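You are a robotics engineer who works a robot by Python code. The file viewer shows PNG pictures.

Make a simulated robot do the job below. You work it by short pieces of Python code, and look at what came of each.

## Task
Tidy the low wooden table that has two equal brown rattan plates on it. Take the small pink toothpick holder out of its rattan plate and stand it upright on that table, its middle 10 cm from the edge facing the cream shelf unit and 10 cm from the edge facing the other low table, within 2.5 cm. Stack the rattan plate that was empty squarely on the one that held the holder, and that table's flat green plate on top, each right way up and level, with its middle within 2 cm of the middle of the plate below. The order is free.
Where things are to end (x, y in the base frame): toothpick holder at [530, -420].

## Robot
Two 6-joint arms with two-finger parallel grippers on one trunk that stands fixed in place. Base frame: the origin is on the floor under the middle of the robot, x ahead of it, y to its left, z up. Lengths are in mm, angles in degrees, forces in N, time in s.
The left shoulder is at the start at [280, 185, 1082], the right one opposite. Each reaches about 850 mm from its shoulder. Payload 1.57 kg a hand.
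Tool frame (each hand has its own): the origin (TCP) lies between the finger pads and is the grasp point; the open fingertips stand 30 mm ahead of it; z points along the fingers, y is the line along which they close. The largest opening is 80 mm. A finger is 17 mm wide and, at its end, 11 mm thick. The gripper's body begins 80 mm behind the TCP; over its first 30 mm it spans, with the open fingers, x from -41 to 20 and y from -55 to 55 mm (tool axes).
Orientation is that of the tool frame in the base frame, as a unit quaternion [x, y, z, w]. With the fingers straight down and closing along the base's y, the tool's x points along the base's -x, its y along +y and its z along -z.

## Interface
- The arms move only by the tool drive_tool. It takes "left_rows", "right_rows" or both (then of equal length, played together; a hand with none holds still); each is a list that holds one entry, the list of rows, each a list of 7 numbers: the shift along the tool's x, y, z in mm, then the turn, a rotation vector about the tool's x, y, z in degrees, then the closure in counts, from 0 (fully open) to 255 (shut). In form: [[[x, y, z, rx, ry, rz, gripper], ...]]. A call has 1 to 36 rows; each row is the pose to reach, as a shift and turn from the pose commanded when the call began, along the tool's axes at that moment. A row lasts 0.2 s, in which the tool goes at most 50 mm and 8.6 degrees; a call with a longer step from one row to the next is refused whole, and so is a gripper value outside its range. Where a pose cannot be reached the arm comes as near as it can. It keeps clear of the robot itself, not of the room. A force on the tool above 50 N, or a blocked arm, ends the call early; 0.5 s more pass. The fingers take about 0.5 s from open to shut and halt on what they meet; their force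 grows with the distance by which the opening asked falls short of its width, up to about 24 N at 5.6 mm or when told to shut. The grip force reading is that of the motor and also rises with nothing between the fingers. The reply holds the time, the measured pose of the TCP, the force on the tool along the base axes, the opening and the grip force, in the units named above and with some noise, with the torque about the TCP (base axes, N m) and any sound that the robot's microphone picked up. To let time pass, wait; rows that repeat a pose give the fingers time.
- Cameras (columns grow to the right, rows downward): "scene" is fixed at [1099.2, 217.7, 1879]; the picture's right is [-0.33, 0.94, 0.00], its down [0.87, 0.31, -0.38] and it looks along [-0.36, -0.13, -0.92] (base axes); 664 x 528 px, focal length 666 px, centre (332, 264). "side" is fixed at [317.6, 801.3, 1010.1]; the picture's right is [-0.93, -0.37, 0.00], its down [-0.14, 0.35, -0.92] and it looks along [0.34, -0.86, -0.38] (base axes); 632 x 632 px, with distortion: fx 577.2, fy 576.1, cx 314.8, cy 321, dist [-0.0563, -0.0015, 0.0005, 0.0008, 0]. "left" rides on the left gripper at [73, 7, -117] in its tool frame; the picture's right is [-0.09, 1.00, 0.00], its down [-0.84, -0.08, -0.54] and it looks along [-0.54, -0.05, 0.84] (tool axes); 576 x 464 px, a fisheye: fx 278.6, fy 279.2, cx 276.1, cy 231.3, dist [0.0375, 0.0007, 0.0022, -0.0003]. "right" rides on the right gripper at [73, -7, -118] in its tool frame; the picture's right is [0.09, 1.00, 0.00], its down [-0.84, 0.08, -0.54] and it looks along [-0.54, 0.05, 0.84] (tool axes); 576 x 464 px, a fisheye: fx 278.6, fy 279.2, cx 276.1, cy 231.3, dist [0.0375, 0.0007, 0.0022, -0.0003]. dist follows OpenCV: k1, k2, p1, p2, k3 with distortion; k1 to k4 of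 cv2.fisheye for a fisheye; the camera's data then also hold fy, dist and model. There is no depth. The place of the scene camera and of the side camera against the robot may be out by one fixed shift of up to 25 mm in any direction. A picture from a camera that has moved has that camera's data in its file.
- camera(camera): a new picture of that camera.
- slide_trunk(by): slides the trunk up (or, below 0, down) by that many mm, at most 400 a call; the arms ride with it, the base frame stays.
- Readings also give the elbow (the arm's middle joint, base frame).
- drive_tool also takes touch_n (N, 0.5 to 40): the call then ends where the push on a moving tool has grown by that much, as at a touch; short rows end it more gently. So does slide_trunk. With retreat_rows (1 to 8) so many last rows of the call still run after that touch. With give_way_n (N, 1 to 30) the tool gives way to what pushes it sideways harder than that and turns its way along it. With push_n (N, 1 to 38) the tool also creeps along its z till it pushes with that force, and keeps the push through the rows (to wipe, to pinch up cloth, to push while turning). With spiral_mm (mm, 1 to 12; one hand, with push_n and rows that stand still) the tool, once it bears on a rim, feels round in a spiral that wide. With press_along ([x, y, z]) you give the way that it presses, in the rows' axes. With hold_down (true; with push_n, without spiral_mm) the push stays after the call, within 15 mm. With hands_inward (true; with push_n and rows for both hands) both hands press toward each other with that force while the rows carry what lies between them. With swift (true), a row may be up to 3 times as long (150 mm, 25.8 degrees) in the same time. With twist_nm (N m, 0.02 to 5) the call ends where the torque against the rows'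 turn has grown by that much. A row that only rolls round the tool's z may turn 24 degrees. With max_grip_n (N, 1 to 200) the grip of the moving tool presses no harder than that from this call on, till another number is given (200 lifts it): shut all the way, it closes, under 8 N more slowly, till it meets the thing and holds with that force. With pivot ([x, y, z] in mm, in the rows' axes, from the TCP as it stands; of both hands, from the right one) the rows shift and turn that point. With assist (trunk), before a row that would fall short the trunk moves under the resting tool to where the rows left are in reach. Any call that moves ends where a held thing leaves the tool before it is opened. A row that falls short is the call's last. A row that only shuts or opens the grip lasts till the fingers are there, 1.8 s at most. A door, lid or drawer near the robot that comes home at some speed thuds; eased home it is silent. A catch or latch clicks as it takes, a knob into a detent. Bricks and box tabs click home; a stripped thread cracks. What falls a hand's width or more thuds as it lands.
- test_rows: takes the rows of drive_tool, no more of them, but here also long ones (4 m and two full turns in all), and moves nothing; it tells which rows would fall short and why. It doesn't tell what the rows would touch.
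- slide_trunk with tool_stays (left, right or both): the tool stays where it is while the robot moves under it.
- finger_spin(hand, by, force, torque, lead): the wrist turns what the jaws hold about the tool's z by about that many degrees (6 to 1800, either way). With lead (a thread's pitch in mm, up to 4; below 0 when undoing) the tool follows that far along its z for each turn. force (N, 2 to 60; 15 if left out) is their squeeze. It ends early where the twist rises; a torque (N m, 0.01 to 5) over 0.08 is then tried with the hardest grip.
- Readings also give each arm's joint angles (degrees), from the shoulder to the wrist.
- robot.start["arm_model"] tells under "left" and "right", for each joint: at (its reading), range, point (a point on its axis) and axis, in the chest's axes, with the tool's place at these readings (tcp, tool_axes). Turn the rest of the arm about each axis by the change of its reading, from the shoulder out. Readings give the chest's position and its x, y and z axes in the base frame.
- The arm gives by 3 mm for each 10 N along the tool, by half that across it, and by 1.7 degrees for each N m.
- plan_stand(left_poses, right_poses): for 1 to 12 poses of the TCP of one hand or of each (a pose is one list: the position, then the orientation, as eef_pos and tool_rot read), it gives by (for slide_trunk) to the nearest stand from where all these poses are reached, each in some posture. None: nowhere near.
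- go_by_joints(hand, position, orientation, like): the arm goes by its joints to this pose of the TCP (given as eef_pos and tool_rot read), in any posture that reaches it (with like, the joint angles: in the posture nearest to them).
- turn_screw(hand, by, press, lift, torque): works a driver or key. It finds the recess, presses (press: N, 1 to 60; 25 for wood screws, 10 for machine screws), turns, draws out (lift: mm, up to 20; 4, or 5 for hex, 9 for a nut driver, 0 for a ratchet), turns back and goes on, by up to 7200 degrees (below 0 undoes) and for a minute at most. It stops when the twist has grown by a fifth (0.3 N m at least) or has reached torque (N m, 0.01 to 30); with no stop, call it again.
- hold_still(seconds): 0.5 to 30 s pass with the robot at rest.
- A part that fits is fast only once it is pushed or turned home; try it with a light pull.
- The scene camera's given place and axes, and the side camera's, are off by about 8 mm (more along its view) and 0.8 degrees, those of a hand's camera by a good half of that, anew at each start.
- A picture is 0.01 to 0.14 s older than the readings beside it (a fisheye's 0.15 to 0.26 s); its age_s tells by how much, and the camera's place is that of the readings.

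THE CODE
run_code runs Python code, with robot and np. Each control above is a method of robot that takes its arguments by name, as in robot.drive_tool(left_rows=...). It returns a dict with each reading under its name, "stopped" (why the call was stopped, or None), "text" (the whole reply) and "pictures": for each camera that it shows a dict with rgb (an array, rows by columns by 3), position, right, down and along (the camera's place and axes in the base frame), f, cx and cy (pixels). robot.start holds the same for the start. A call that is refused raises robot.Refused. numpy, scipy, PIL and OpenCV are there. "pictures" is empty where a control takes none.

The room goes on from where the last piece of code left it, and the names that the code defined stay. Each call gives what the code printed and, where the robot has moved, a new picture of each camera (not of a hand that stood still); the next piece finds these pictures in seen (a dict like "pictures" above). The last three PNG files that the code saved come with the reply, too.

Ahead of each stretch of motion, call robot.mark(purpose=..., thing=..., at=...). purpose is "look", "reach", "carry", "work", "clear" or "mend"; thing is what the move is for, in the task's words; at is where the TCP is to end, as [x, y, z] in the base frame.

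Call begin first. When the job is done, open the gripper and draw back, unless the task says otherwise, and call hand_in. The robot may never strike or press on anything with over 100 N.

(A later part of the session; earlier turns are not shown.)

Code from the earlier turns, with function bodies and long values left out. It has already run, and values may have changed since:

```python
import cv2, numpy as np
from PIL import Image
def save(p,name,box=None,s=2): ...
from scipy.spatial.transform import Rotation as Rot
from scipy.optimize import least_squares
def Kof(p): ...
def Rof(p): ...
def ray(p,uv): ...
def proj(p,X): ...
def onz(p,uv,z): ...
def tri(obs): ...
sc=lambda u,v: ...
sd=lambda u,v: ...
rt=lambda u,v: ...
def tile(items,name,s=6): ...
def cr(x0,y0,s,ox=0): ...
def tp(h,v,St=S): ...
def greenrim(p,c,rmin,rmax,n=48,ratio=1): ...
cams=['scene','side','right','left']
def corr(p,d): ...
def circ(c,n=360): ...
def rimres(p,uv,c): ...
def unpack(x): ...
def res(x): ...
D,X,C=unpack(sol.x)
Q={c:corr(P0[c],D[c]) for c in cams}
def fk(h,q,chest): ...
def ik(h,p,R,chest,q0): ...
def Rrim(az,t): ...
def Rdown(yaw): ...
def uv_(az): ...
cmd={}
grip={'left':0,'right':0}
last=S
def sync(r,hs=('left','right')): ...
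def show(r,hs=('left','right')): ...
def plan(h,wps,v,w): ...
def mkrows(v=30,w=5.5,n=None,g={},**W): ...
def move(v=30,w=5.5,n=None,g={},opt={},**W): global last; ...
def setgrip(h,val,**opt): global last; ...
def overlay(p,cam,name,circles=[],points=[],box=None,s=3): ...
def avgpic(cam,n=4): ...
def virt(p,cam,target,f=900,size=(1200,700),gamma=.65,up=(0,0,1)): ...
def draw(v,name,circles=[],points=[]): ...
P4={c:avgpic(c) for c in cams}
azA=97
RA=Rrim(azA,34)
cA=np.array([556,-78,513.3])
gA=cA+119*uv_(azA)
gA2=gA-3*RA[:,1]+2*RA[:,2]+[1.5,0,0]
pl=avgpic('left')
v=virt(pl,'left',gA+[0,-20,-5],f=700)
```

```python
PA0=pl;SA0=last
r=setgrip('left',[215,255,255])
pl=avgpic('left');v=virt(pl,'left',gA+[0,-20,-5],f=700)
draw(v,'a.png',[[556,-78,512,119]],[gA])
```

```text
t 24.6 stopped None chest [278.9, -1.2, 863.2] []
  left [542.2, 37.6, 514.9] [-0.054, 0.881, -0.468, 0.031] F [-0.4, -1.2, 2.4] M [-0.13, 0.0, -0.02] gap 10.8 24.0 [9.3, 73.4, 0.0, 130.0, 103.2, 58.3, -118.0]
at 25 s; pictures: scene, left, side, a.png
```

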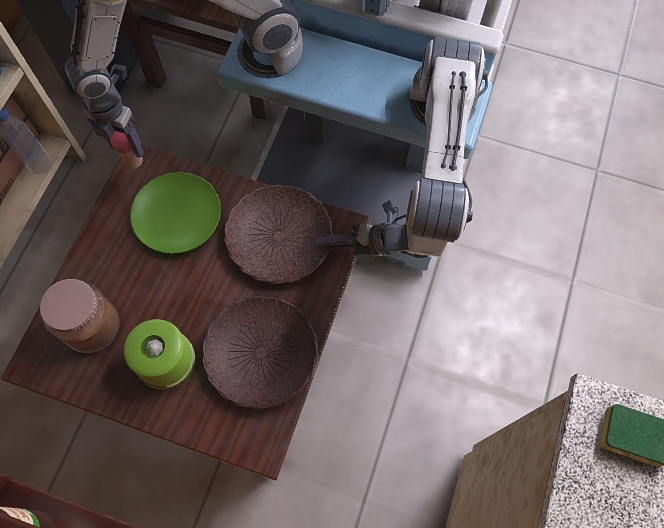

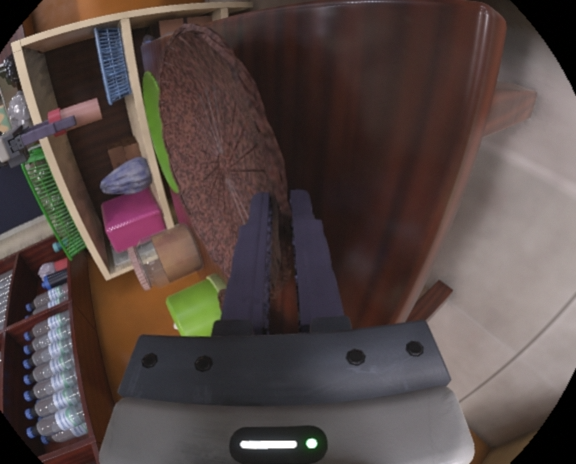

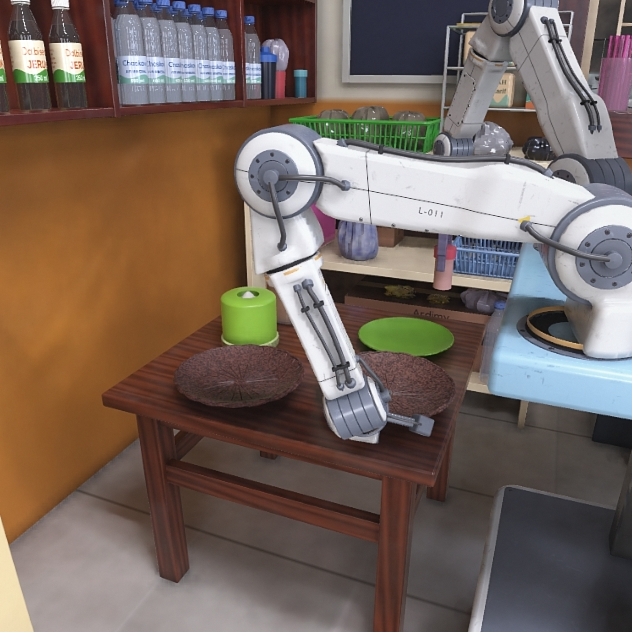

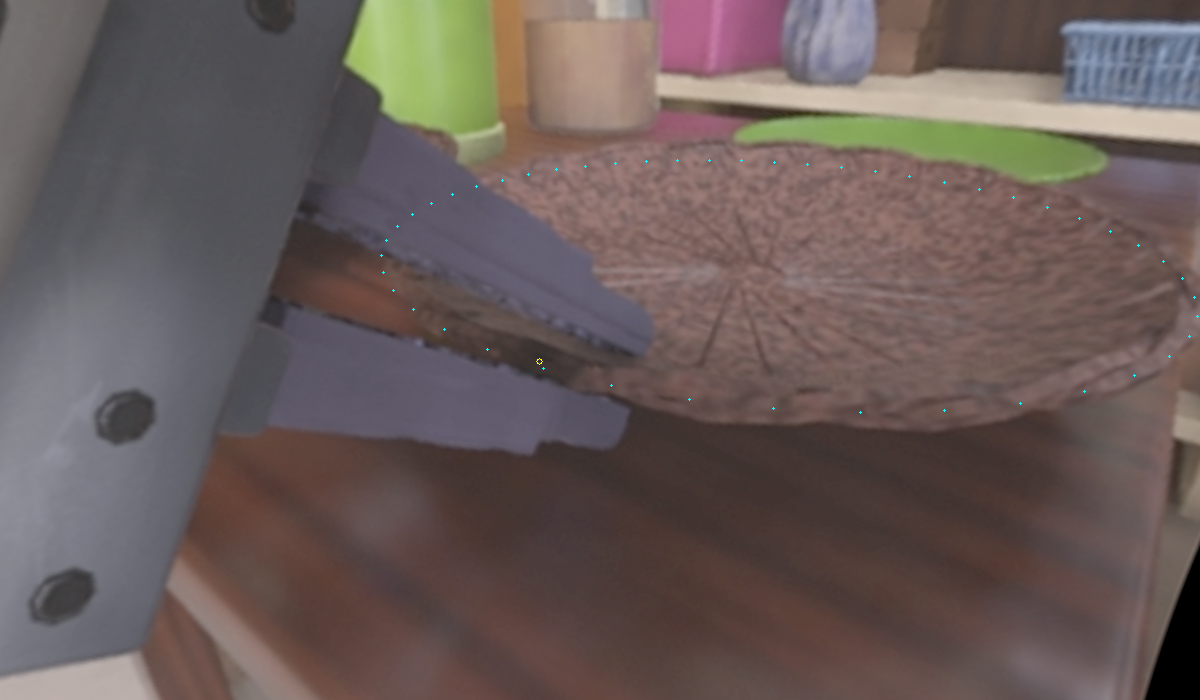

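```python
cB=np.array([820,-17.5,513.5])
robot.mark(purpose='carry',thing='empty rattan plate',at=[806,98,527])
p=cmd['left'][0]
r=move(left=[(p+[2,3,35],RA),(p+[25,10,72],RA)],v=12)
PA1={c:avgpic(c) for c in cams};SA1=last
v=virt(PA1['left'],'left',cmd['left'][0]+[0,-40,-5],f=600)
draw(v,'a.png',[[556+25,-78+10,512+72,119]],[])
```

```text
t 26.5 stopped None chest [279.0, -1.1, 863.1] []
  left [568.0, 50.4, 585.3] [-0.052, 0.881, -0.47, 0.028] F [-0.8, 0.5, -1.7] M [0.07, 0.02, 0.04] gap 9.4 24.4 [10.6, 58.7, 0.0, 133.9, 94.6, 56.2, -105.1]
at 27 s; pictures: scene, left, side, a.png
```

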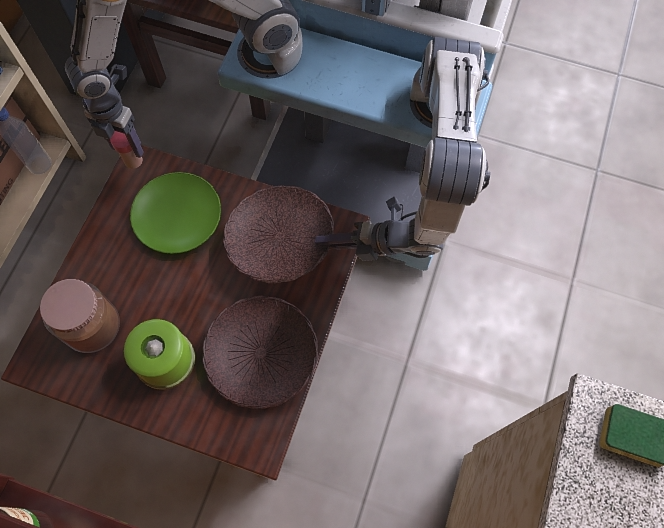

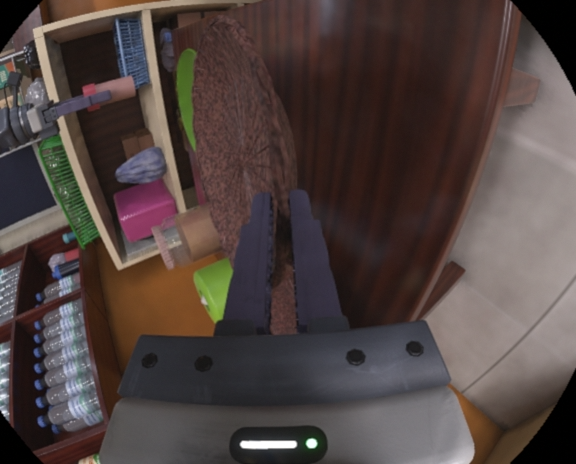

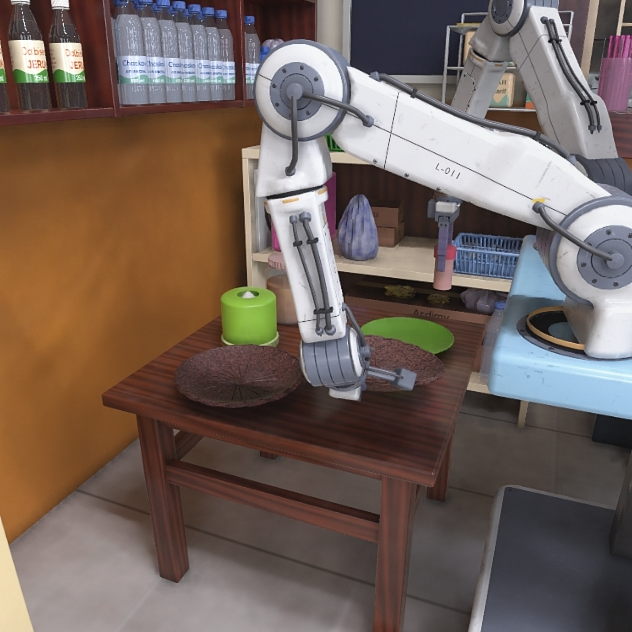

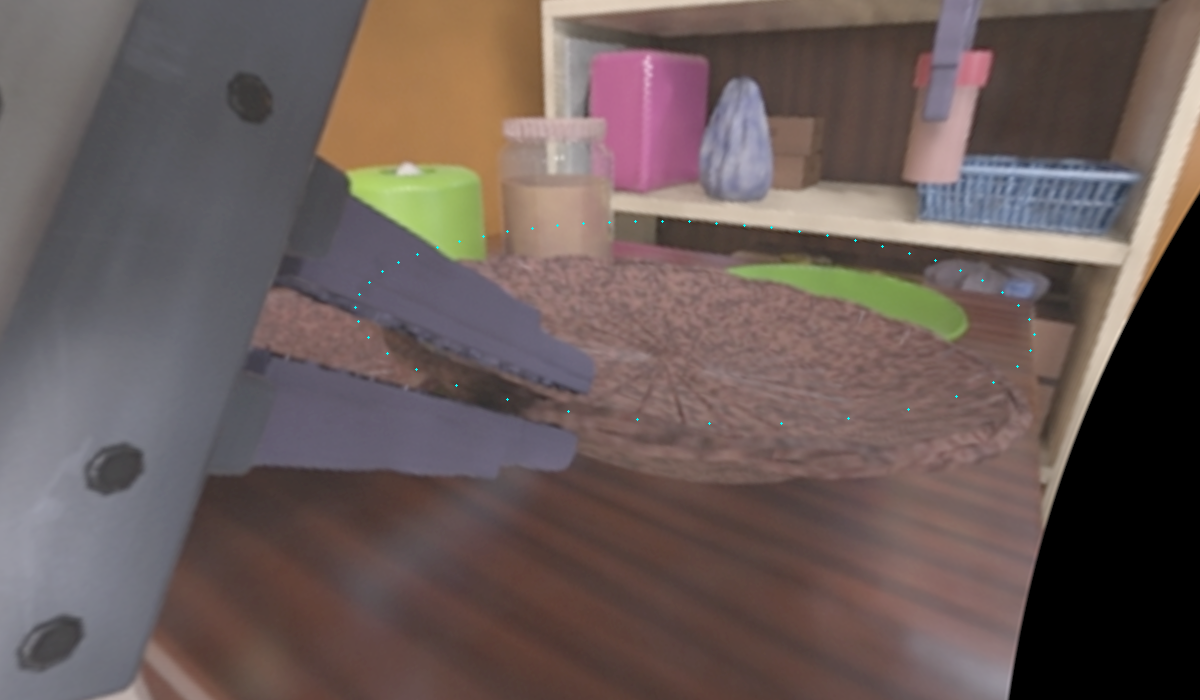

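```python
PA1b={c:avgpic(c) for c in cams}
vs={'left':virt(PA1b['left'],'left',cmd['left'][0]+[0,-40,-5],f=600),
'scene':virt(PA1b['scene'],'scene',[580,-68,570],f=3500,size=(800,800),up=(-1,0,0)),
'right':virt(PA1b['right'],'right',[580,-68,570],f=1400,size=(1000,600)),
'side':virt(PA1b['side'],'side',[580,-68,570],f=3000,size=(800,500))}
print(np.abs(PA1b['left']['rgb'].astype(float)-PA1['left']['rgb'])[50:190,200:290].mean())
draw(vs['scene'],'a.png');draw(vs['right'],'b.png');draw(vs['side'],'c.png')
```

```text
4.186322751322751
at 27 s; pictures: a.png, b.png, c.png
```

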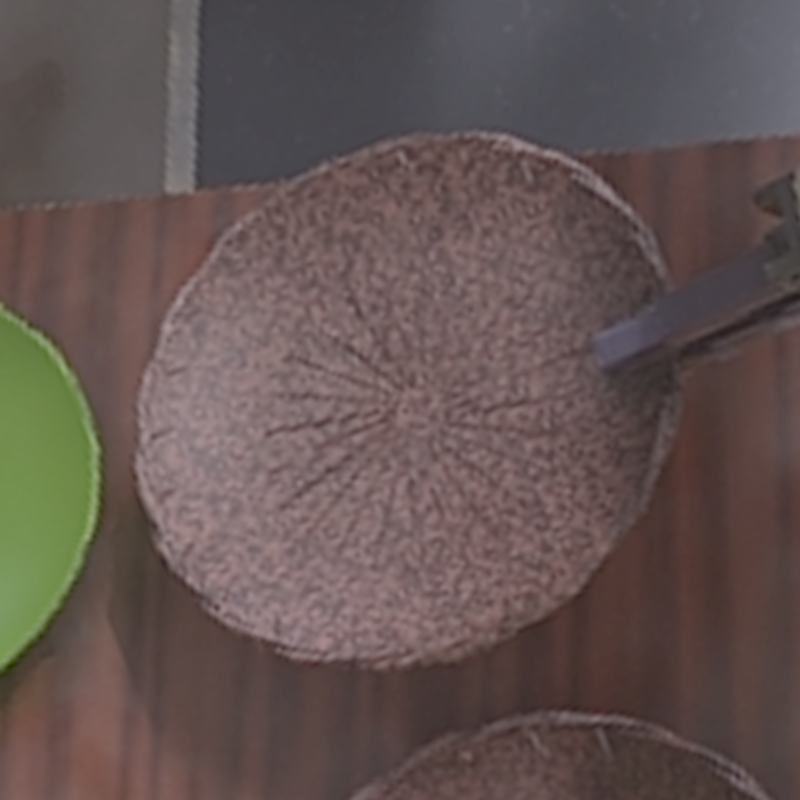

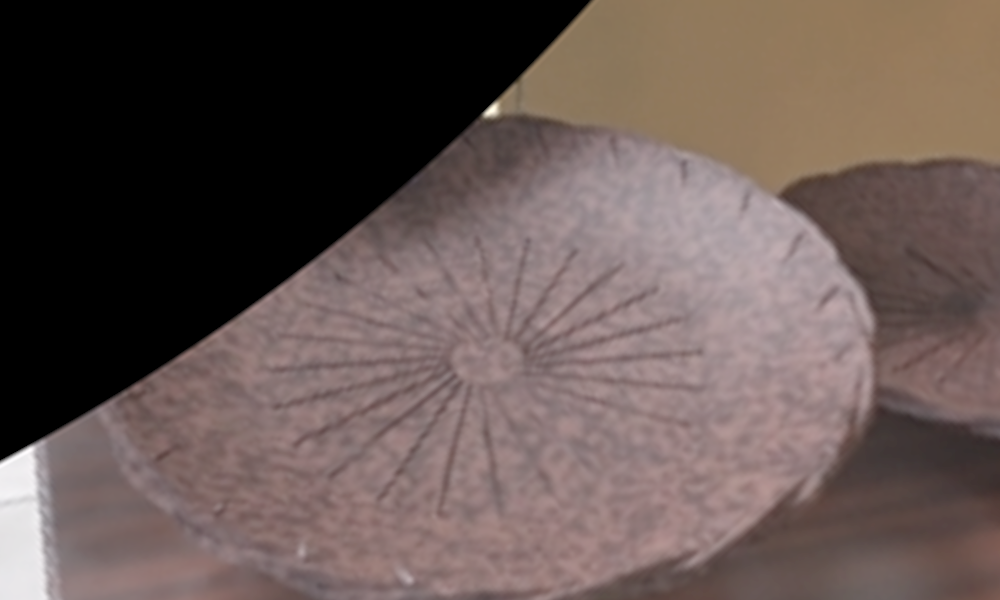

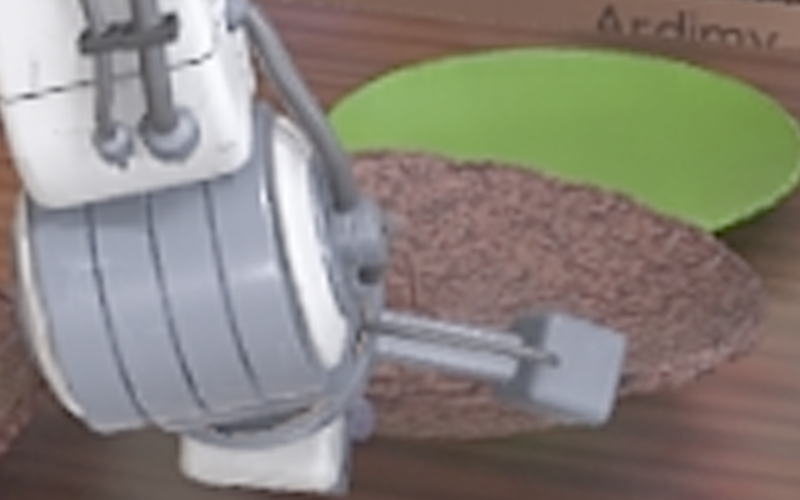

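```python
def ring(c,n,R,N=720):
    n=np.array(n)/np.linalg.norm(n);a=np.cross([0,1,0],n);a/=np.linalg.norm(a);b=np.cross(n,a);t=np.linspace(0,2*np.pi,N,endpoint=False)
    return c+R*(np.outer(np.cos(t),a)+np.outer(np.sin(t),b))
def tres(v,uv,c,n,R,tube):
    d=ray(v,uv);P=ring(c,n,R,1440)-v['position'];dist=np.linalg.norm(np.cross(d[:,None],P[None]),axis=2).min(1)
    n=np.array(n);hit=v['position']+d*(((c-v['position'])@n)/(d@n))[:,None]
    return dist*np.sign(np.linalg.norm(hit-c,axis=1)-R)-tube
def fitring(obs,c0,R,tube):
    f=lambda x:np.concatenate([tres(v,uv,x[:3],[x[3],x[4],1],R,tube) for v,uv in obs])
    s=least_squares(f,np.r_[c0,0.01,0.01],loss='soft_l1',diff_step=None,x_scale=[1,1,1,.01,.01]);n=np.r_[s.x[3:],1];n/=np.linalg.norm(n)
    print('c',s.x[:3],'n',n,'tilt',np.degrees(np.arccos(n[2])),'res',s.fun.mean(),s.fun.std());return s.x[:3],n
obs=[(vs['scene'],[(135,440),(155,345),(215,245),(290,180),(400,136),(480,131),(570,155),(640,218),(683,410),(650,505),(580,590),(500,642),(400,668),(290,660),(210,615),(155,540)]),
(vs['right'],[(520,116),(610,126),(700,152),(780,197),(845,260),(875,335),(865,425),(815,495),(720,560),(600,596),(250,578),(160,515),(105,425)]),
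(vs['side'],[(390,150),(500,163),(600,186),(700,227),(750,266),(768,310),(730,360),(660,393)]),
(vs['left'],[(500,258),(600,257),(700,268),(800,290),(900,323),(980,365),(1028,410),(1005,448),(900,471),(800,474),(700,463),(610,447),(440,390),(388,350)])]
cH,nH=fitring(obs,[580,-68,575],116,3.5)
print('floor centre',tri([(vs['scene'],np.array([420,410.])),(vs['right'],np.array([487,360.])),(vs['left'],np.array([663,360.]))]))
Rm=Rot.from_quat(SA1['left_tool_rot']).as_matrix();pm=np.array(SA1['left_eef_pos'])
def level(n): 
    ax=np.cross(n,[0,0,1]);return Rot.from_rotvec(ax/np.linalg.norm(ax)*np.arccos(n[2])).as_matrix()
Lv=level(nH);RP=Lv@Rm;off=Lv@(pm-cH);print(RP,off)
W=dict(left=[(np.r_[(cB+off)[:2],572],RP)])
print(robot.test_rows(**mkrows(v=20,**W))['text'])
print(ik('left',np.r_[(cB+off)[:2],525],RP,np.array(last['chest position']),last['left_joint angles']))
```

```text
c [575.83 -67.2  566.17] n [-0.06 -0.14  0.99] tilt 8.508522836552407 res 0.3327422457412601 1.143752218516772
floor centre (array([578.43, -63.57, 548.29]), [array([1.76, 4.45]), array([ 3.93, -6.41]), array([8.28, 2.87])])
[[-0.99 -0.11  0.07]
 [-0.11  0.43 -0.89]
 [ 0.07 -0.89 -0.44]] [ -7.21 119.14   3.22]
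every row is in reach
(array([ 12.91,  88.28,   0.  ,  55.19,  67.4 ,  73.87, -47.67]), np.float64(3.343967700720298e-13))
at 27 s; pictures: scene, side
```

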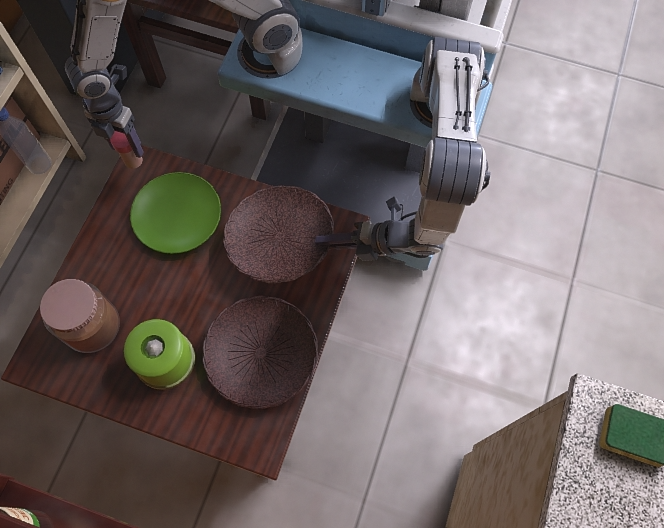

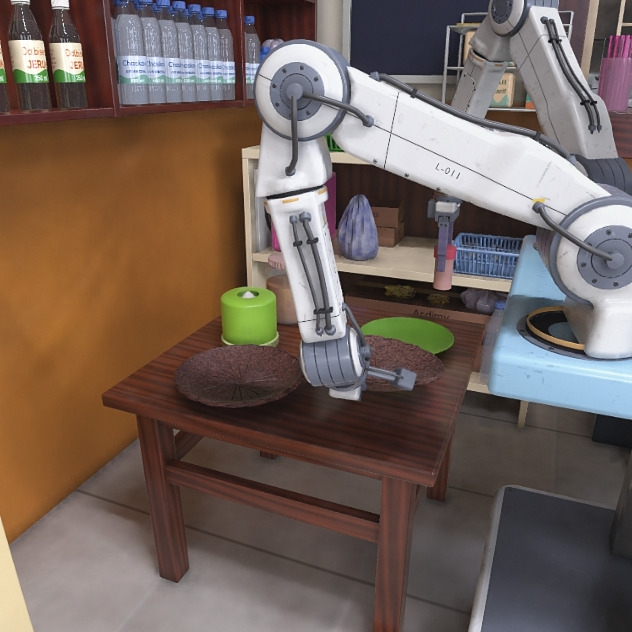

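```python
sag=Rot.from_rotvec(np.radians(2.5)*np.array([1,0.06,0])).as_matrix()
RP2=sag@RP;off2=sag@off
goal=np.r_[(cB+off2)[:2],540]
robot.mark(purpose='carry',thing='empty rattan plate',at=[float(a) for a in goal])
r=move(left=[([640,68,592],RP2),([770,96,588],RP2),(goal+[0,0,25],RP2)],v=18)
PA2={c:avgpic(c) for c in cams};SA2=last
def predicted(St):
    R=Rot.from_quat(St['left_tool_rot']).as_matrix();p=np.array(St['left_eef_pos']);return p+R@Rm.T@(cH-pm),R@Rm.T@nH
c_,n_=predicted(last);print(c_,n_)
def views(PP,tgt):
    return {'left':virt(PP['left'],'left',cmd['left'][0]+[0,-40,-15],f=600),
'scene':virt(PP['scene'],'scene',tgt,f=3200,size=(800,800),up=(-1,0,0)),
'right':virt(PP['right'],'right',tgt,f=1900,size=(1000,600)),
'side':virt(PP['side'],'side',tgt,f=3600,size=(1000,550))}
def drawall(vs,rings):
    ims={}
    for k,v in vs.items():
        im=v['rgb'].copy()
        for (c,n,R),col in zip(rings,[(0,255,255),(255,255,0),(255,0,255)]):
            for u in proj(v,ring(np.array(c),n,R,48)):cv2.circle(im,(int(round(u[0])),int(round(u[1]))),1,col,-1)
        ims[k]=im
    Image.fromarray(ims['left']).save('a.png');Image.fromarray(ims['scene']).save('b.png');Image.fromarray(np.vstack([ims['right'],ims['side']])).save('c.png')
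vs=views(PA2,[820,-18,530]);drawall(vs,[(c_,n_,119),(cB,[0,0,1],119)])
```

```text
t 30.0 stopped None chest [279.0, -1.1, 863.2] []
  left [812.3, 101.4, 564.8] [-0.064, 0.859, -0.508, -0.001] F [-0.9, -0.3, -0.2] M [0.1, 0.01, 0.0] gap 9.4 23.9 [12.3, 79.5, 0.0, 64.5, 66.1, 71.6, -47.8]
[818.63 -17.51 556.08] [ 0.   -0.05  1.  ]
at 30 s; pictures: scene, left, side, a.png, b.png, c.png
```

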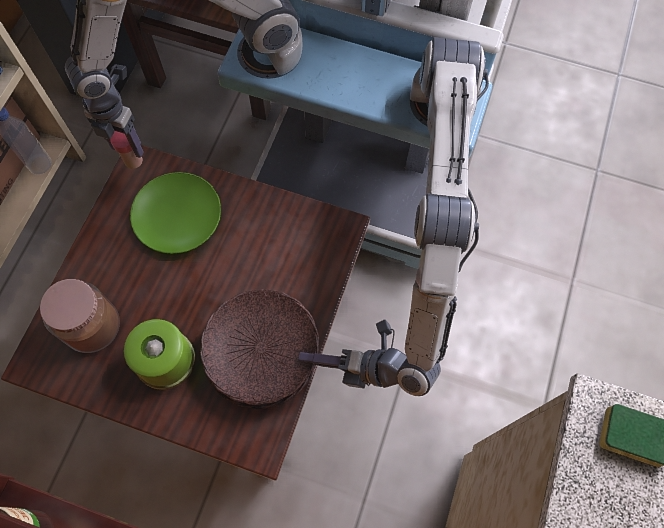

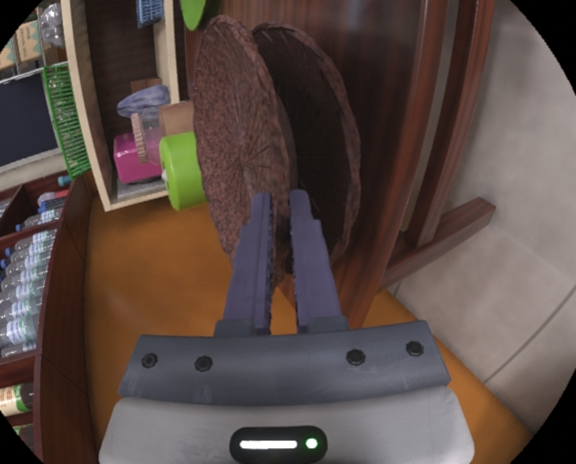

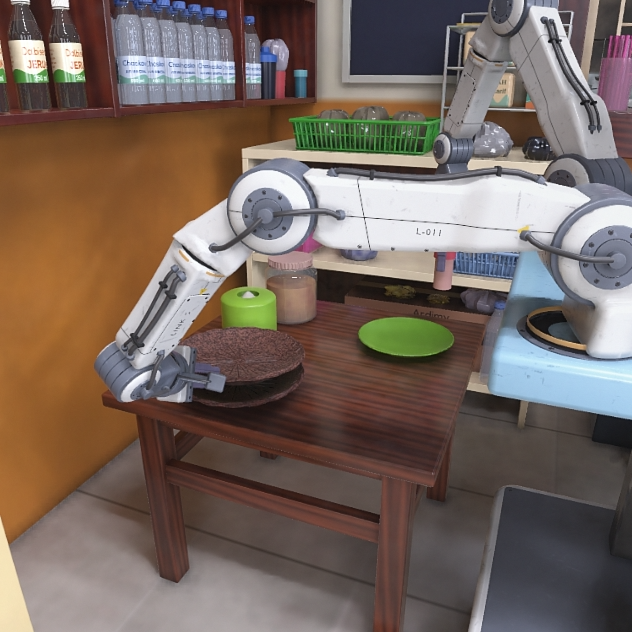

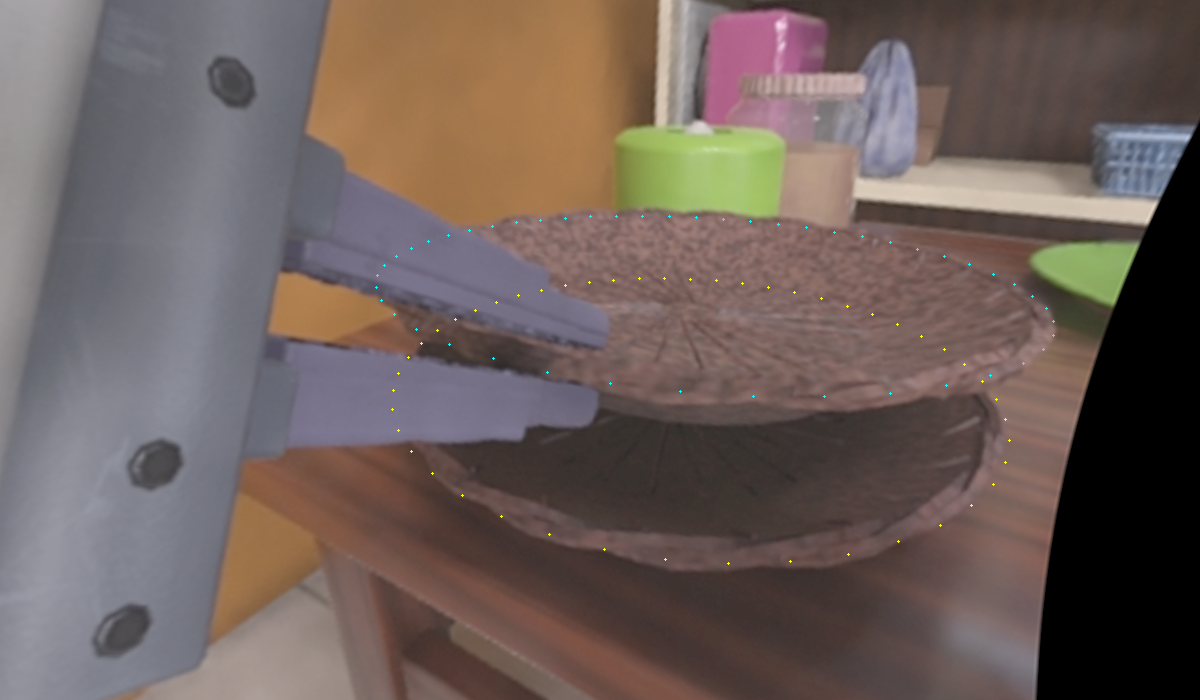

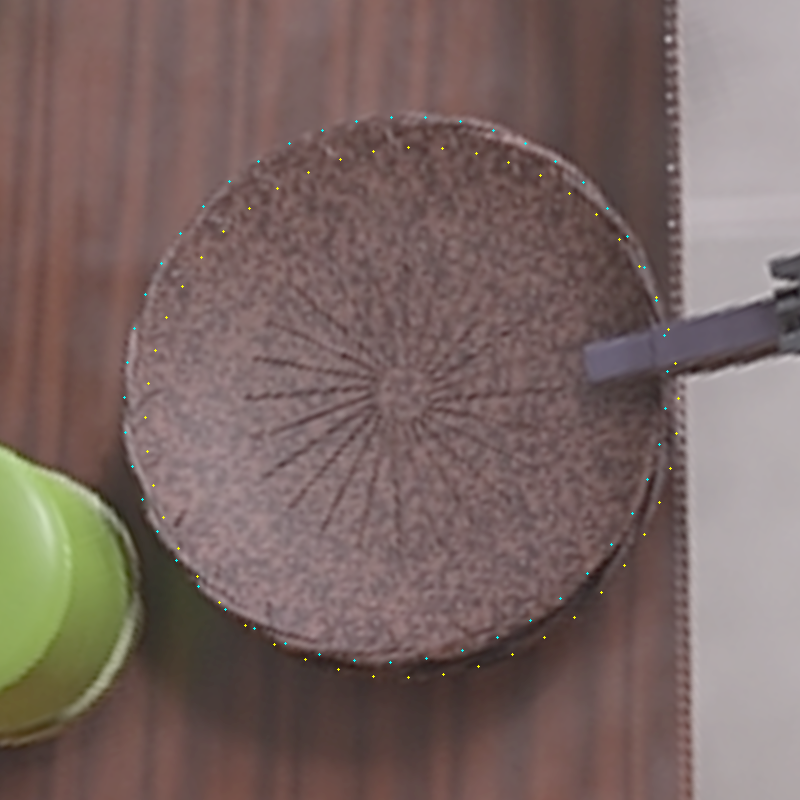

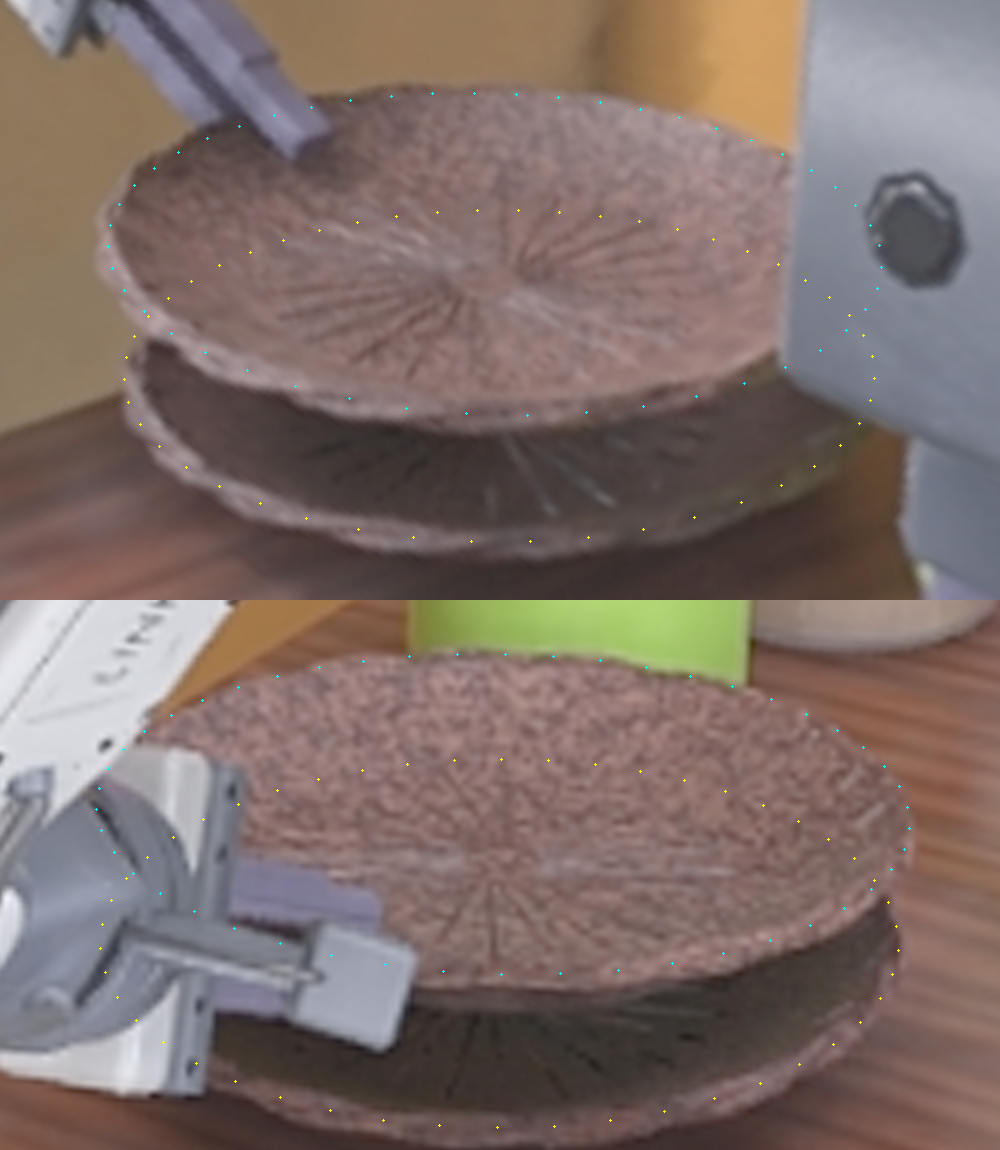

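```python
r=move(left=[(goal+[1,-2,-0.5],RP2)],v=4,opt=dict(touch_n=2.5))
PA3={c:avgpic(c,2) for c in cams};c_,n_=predicted(last);print(c_,n_)
vs=views(PA3,[820,-18,520]);drawall(vs,[(c_,n_,119),(cB,[0,0,1],119)])
```

```text
t 32.2 stopped None chest [279.0, -1.1, 863.2] []
  left [813.3, 101.0, 540.1] [-0.064, 0.858, -0.51, 0.001] F [0.4, -0.5, 2.2] M [0.03, 0.01, 0.02] gap 9.4 23.8 [12.2, 83.9, 0.0, 60.0, 66.3, 71.5, -47.8]
[819.92 -17.94 531.9 ] [-0.   -0.04  1.  ]
at 32 s; pictures: scene, left, side, a.png, b.png, c.png
```

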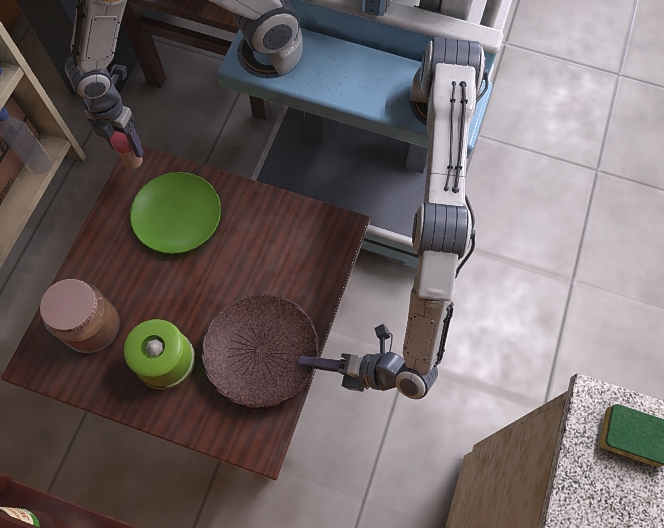

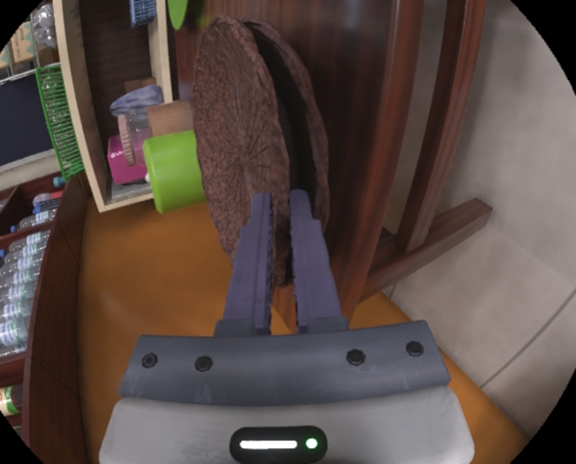

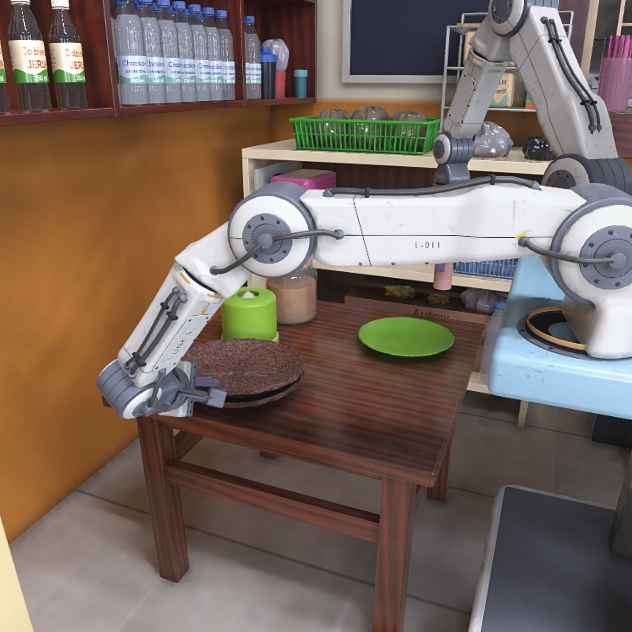

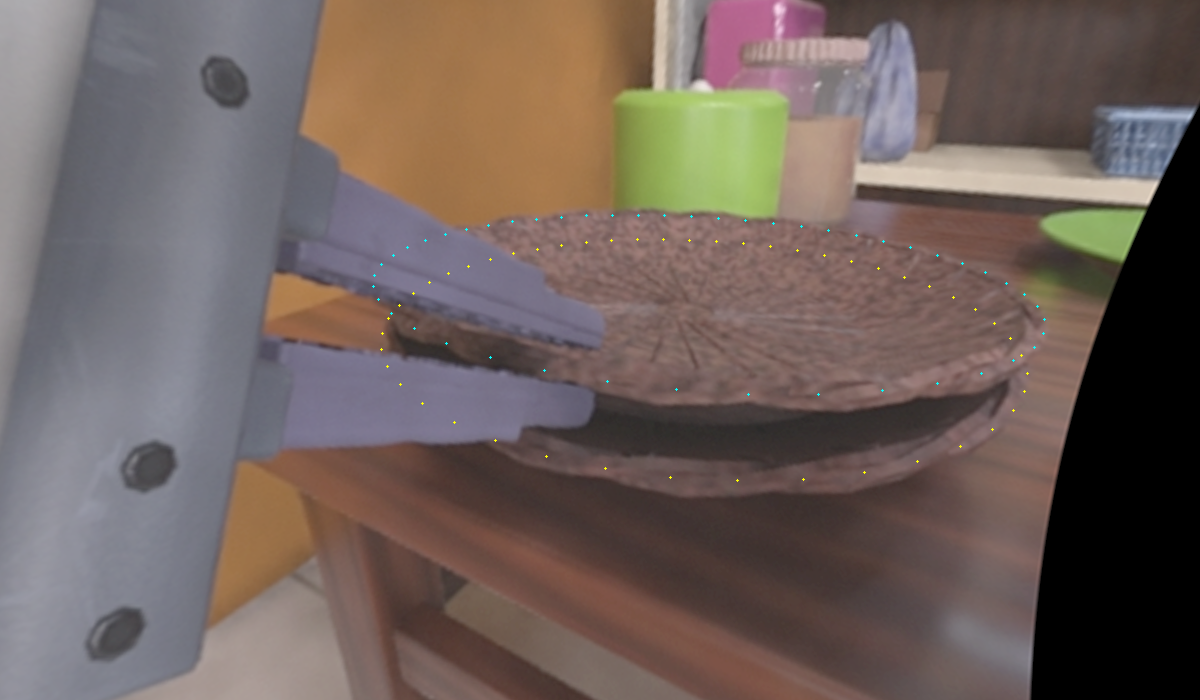

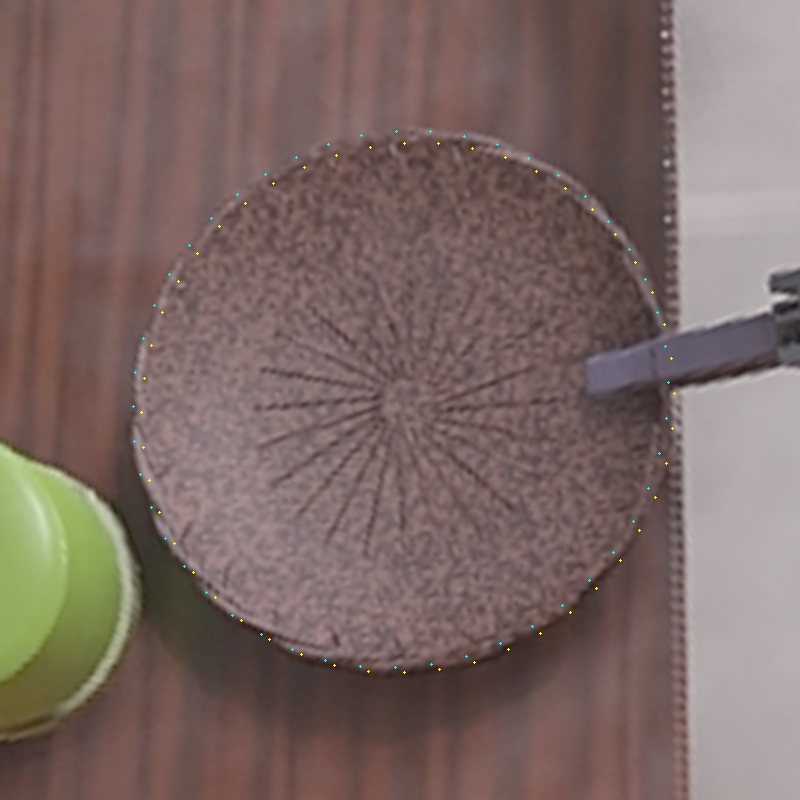

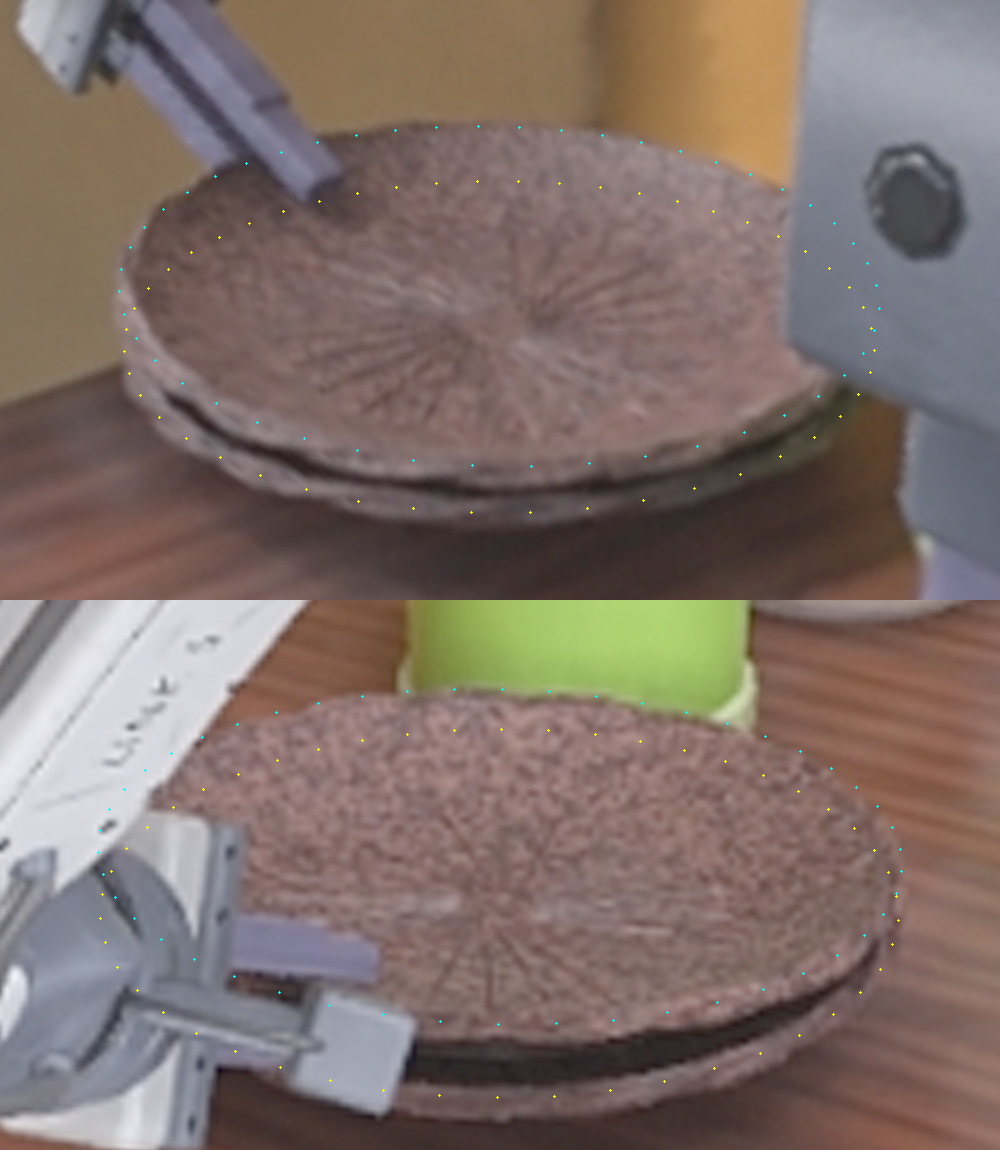

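```python
def rawrows(h,rows,**opt):
    global last
    r=robot.drive_tool(**{h+'_rows':[rows]},**opt);last=r;p,R=cmd[h];e=np.array(rows[-1],float)
    cmd[h]=(p+R@e[:3],R@Rot.from_rotvec(np.radians(e[3:6])).as_matrix());grip[h]=rows[-1][6]
    if r['stopped']:sync(r,[h])
    show(r,[h]);return r
p,R=cmd['left']
robot.mark(purpose='clear',thing='empty rattan plate',at=[float(a) for a in p+R@[0,-5,-48]])
rows=[[0,-2.5,0,0,0,0,213],[0,-5,0,0,0,0,197],[0,-6.5,0,0,0,0,187]]+[[0,y,z,0,0,0,187] for y,z in[(-6.5,-2),(-6.5,-7),(-6.5,-13),(-6,-20),(-5.5,-27),(-5,-34),(-5,-42),(-5,-48)]]
r=rawrows('left',rows)
PA4={c:avgpic(c,2) for c in cams}
vs=views(PA4,[820,-18,520]);drawall(vs,[(cB+[0,0,11],[0,0,1],119),(cB,[0,0,1],119)])
```

```text
t 34.8 stopped None chest [279.0, -1.1, 863.2] []
  left [810.2, 138.3, 566.5] [-0.068, 0.856, -0.512, -0.004] F [0.7, -0.1, -0.2] M [-0.01, 0.0, 0.0] gap 21.6 0.1 [16.3, 80.6, 0.0, 61.3, 62.8, 74.9, -46.5]
at 35 s; pictures: scene, left, side, a.png, b.png, c.png
```

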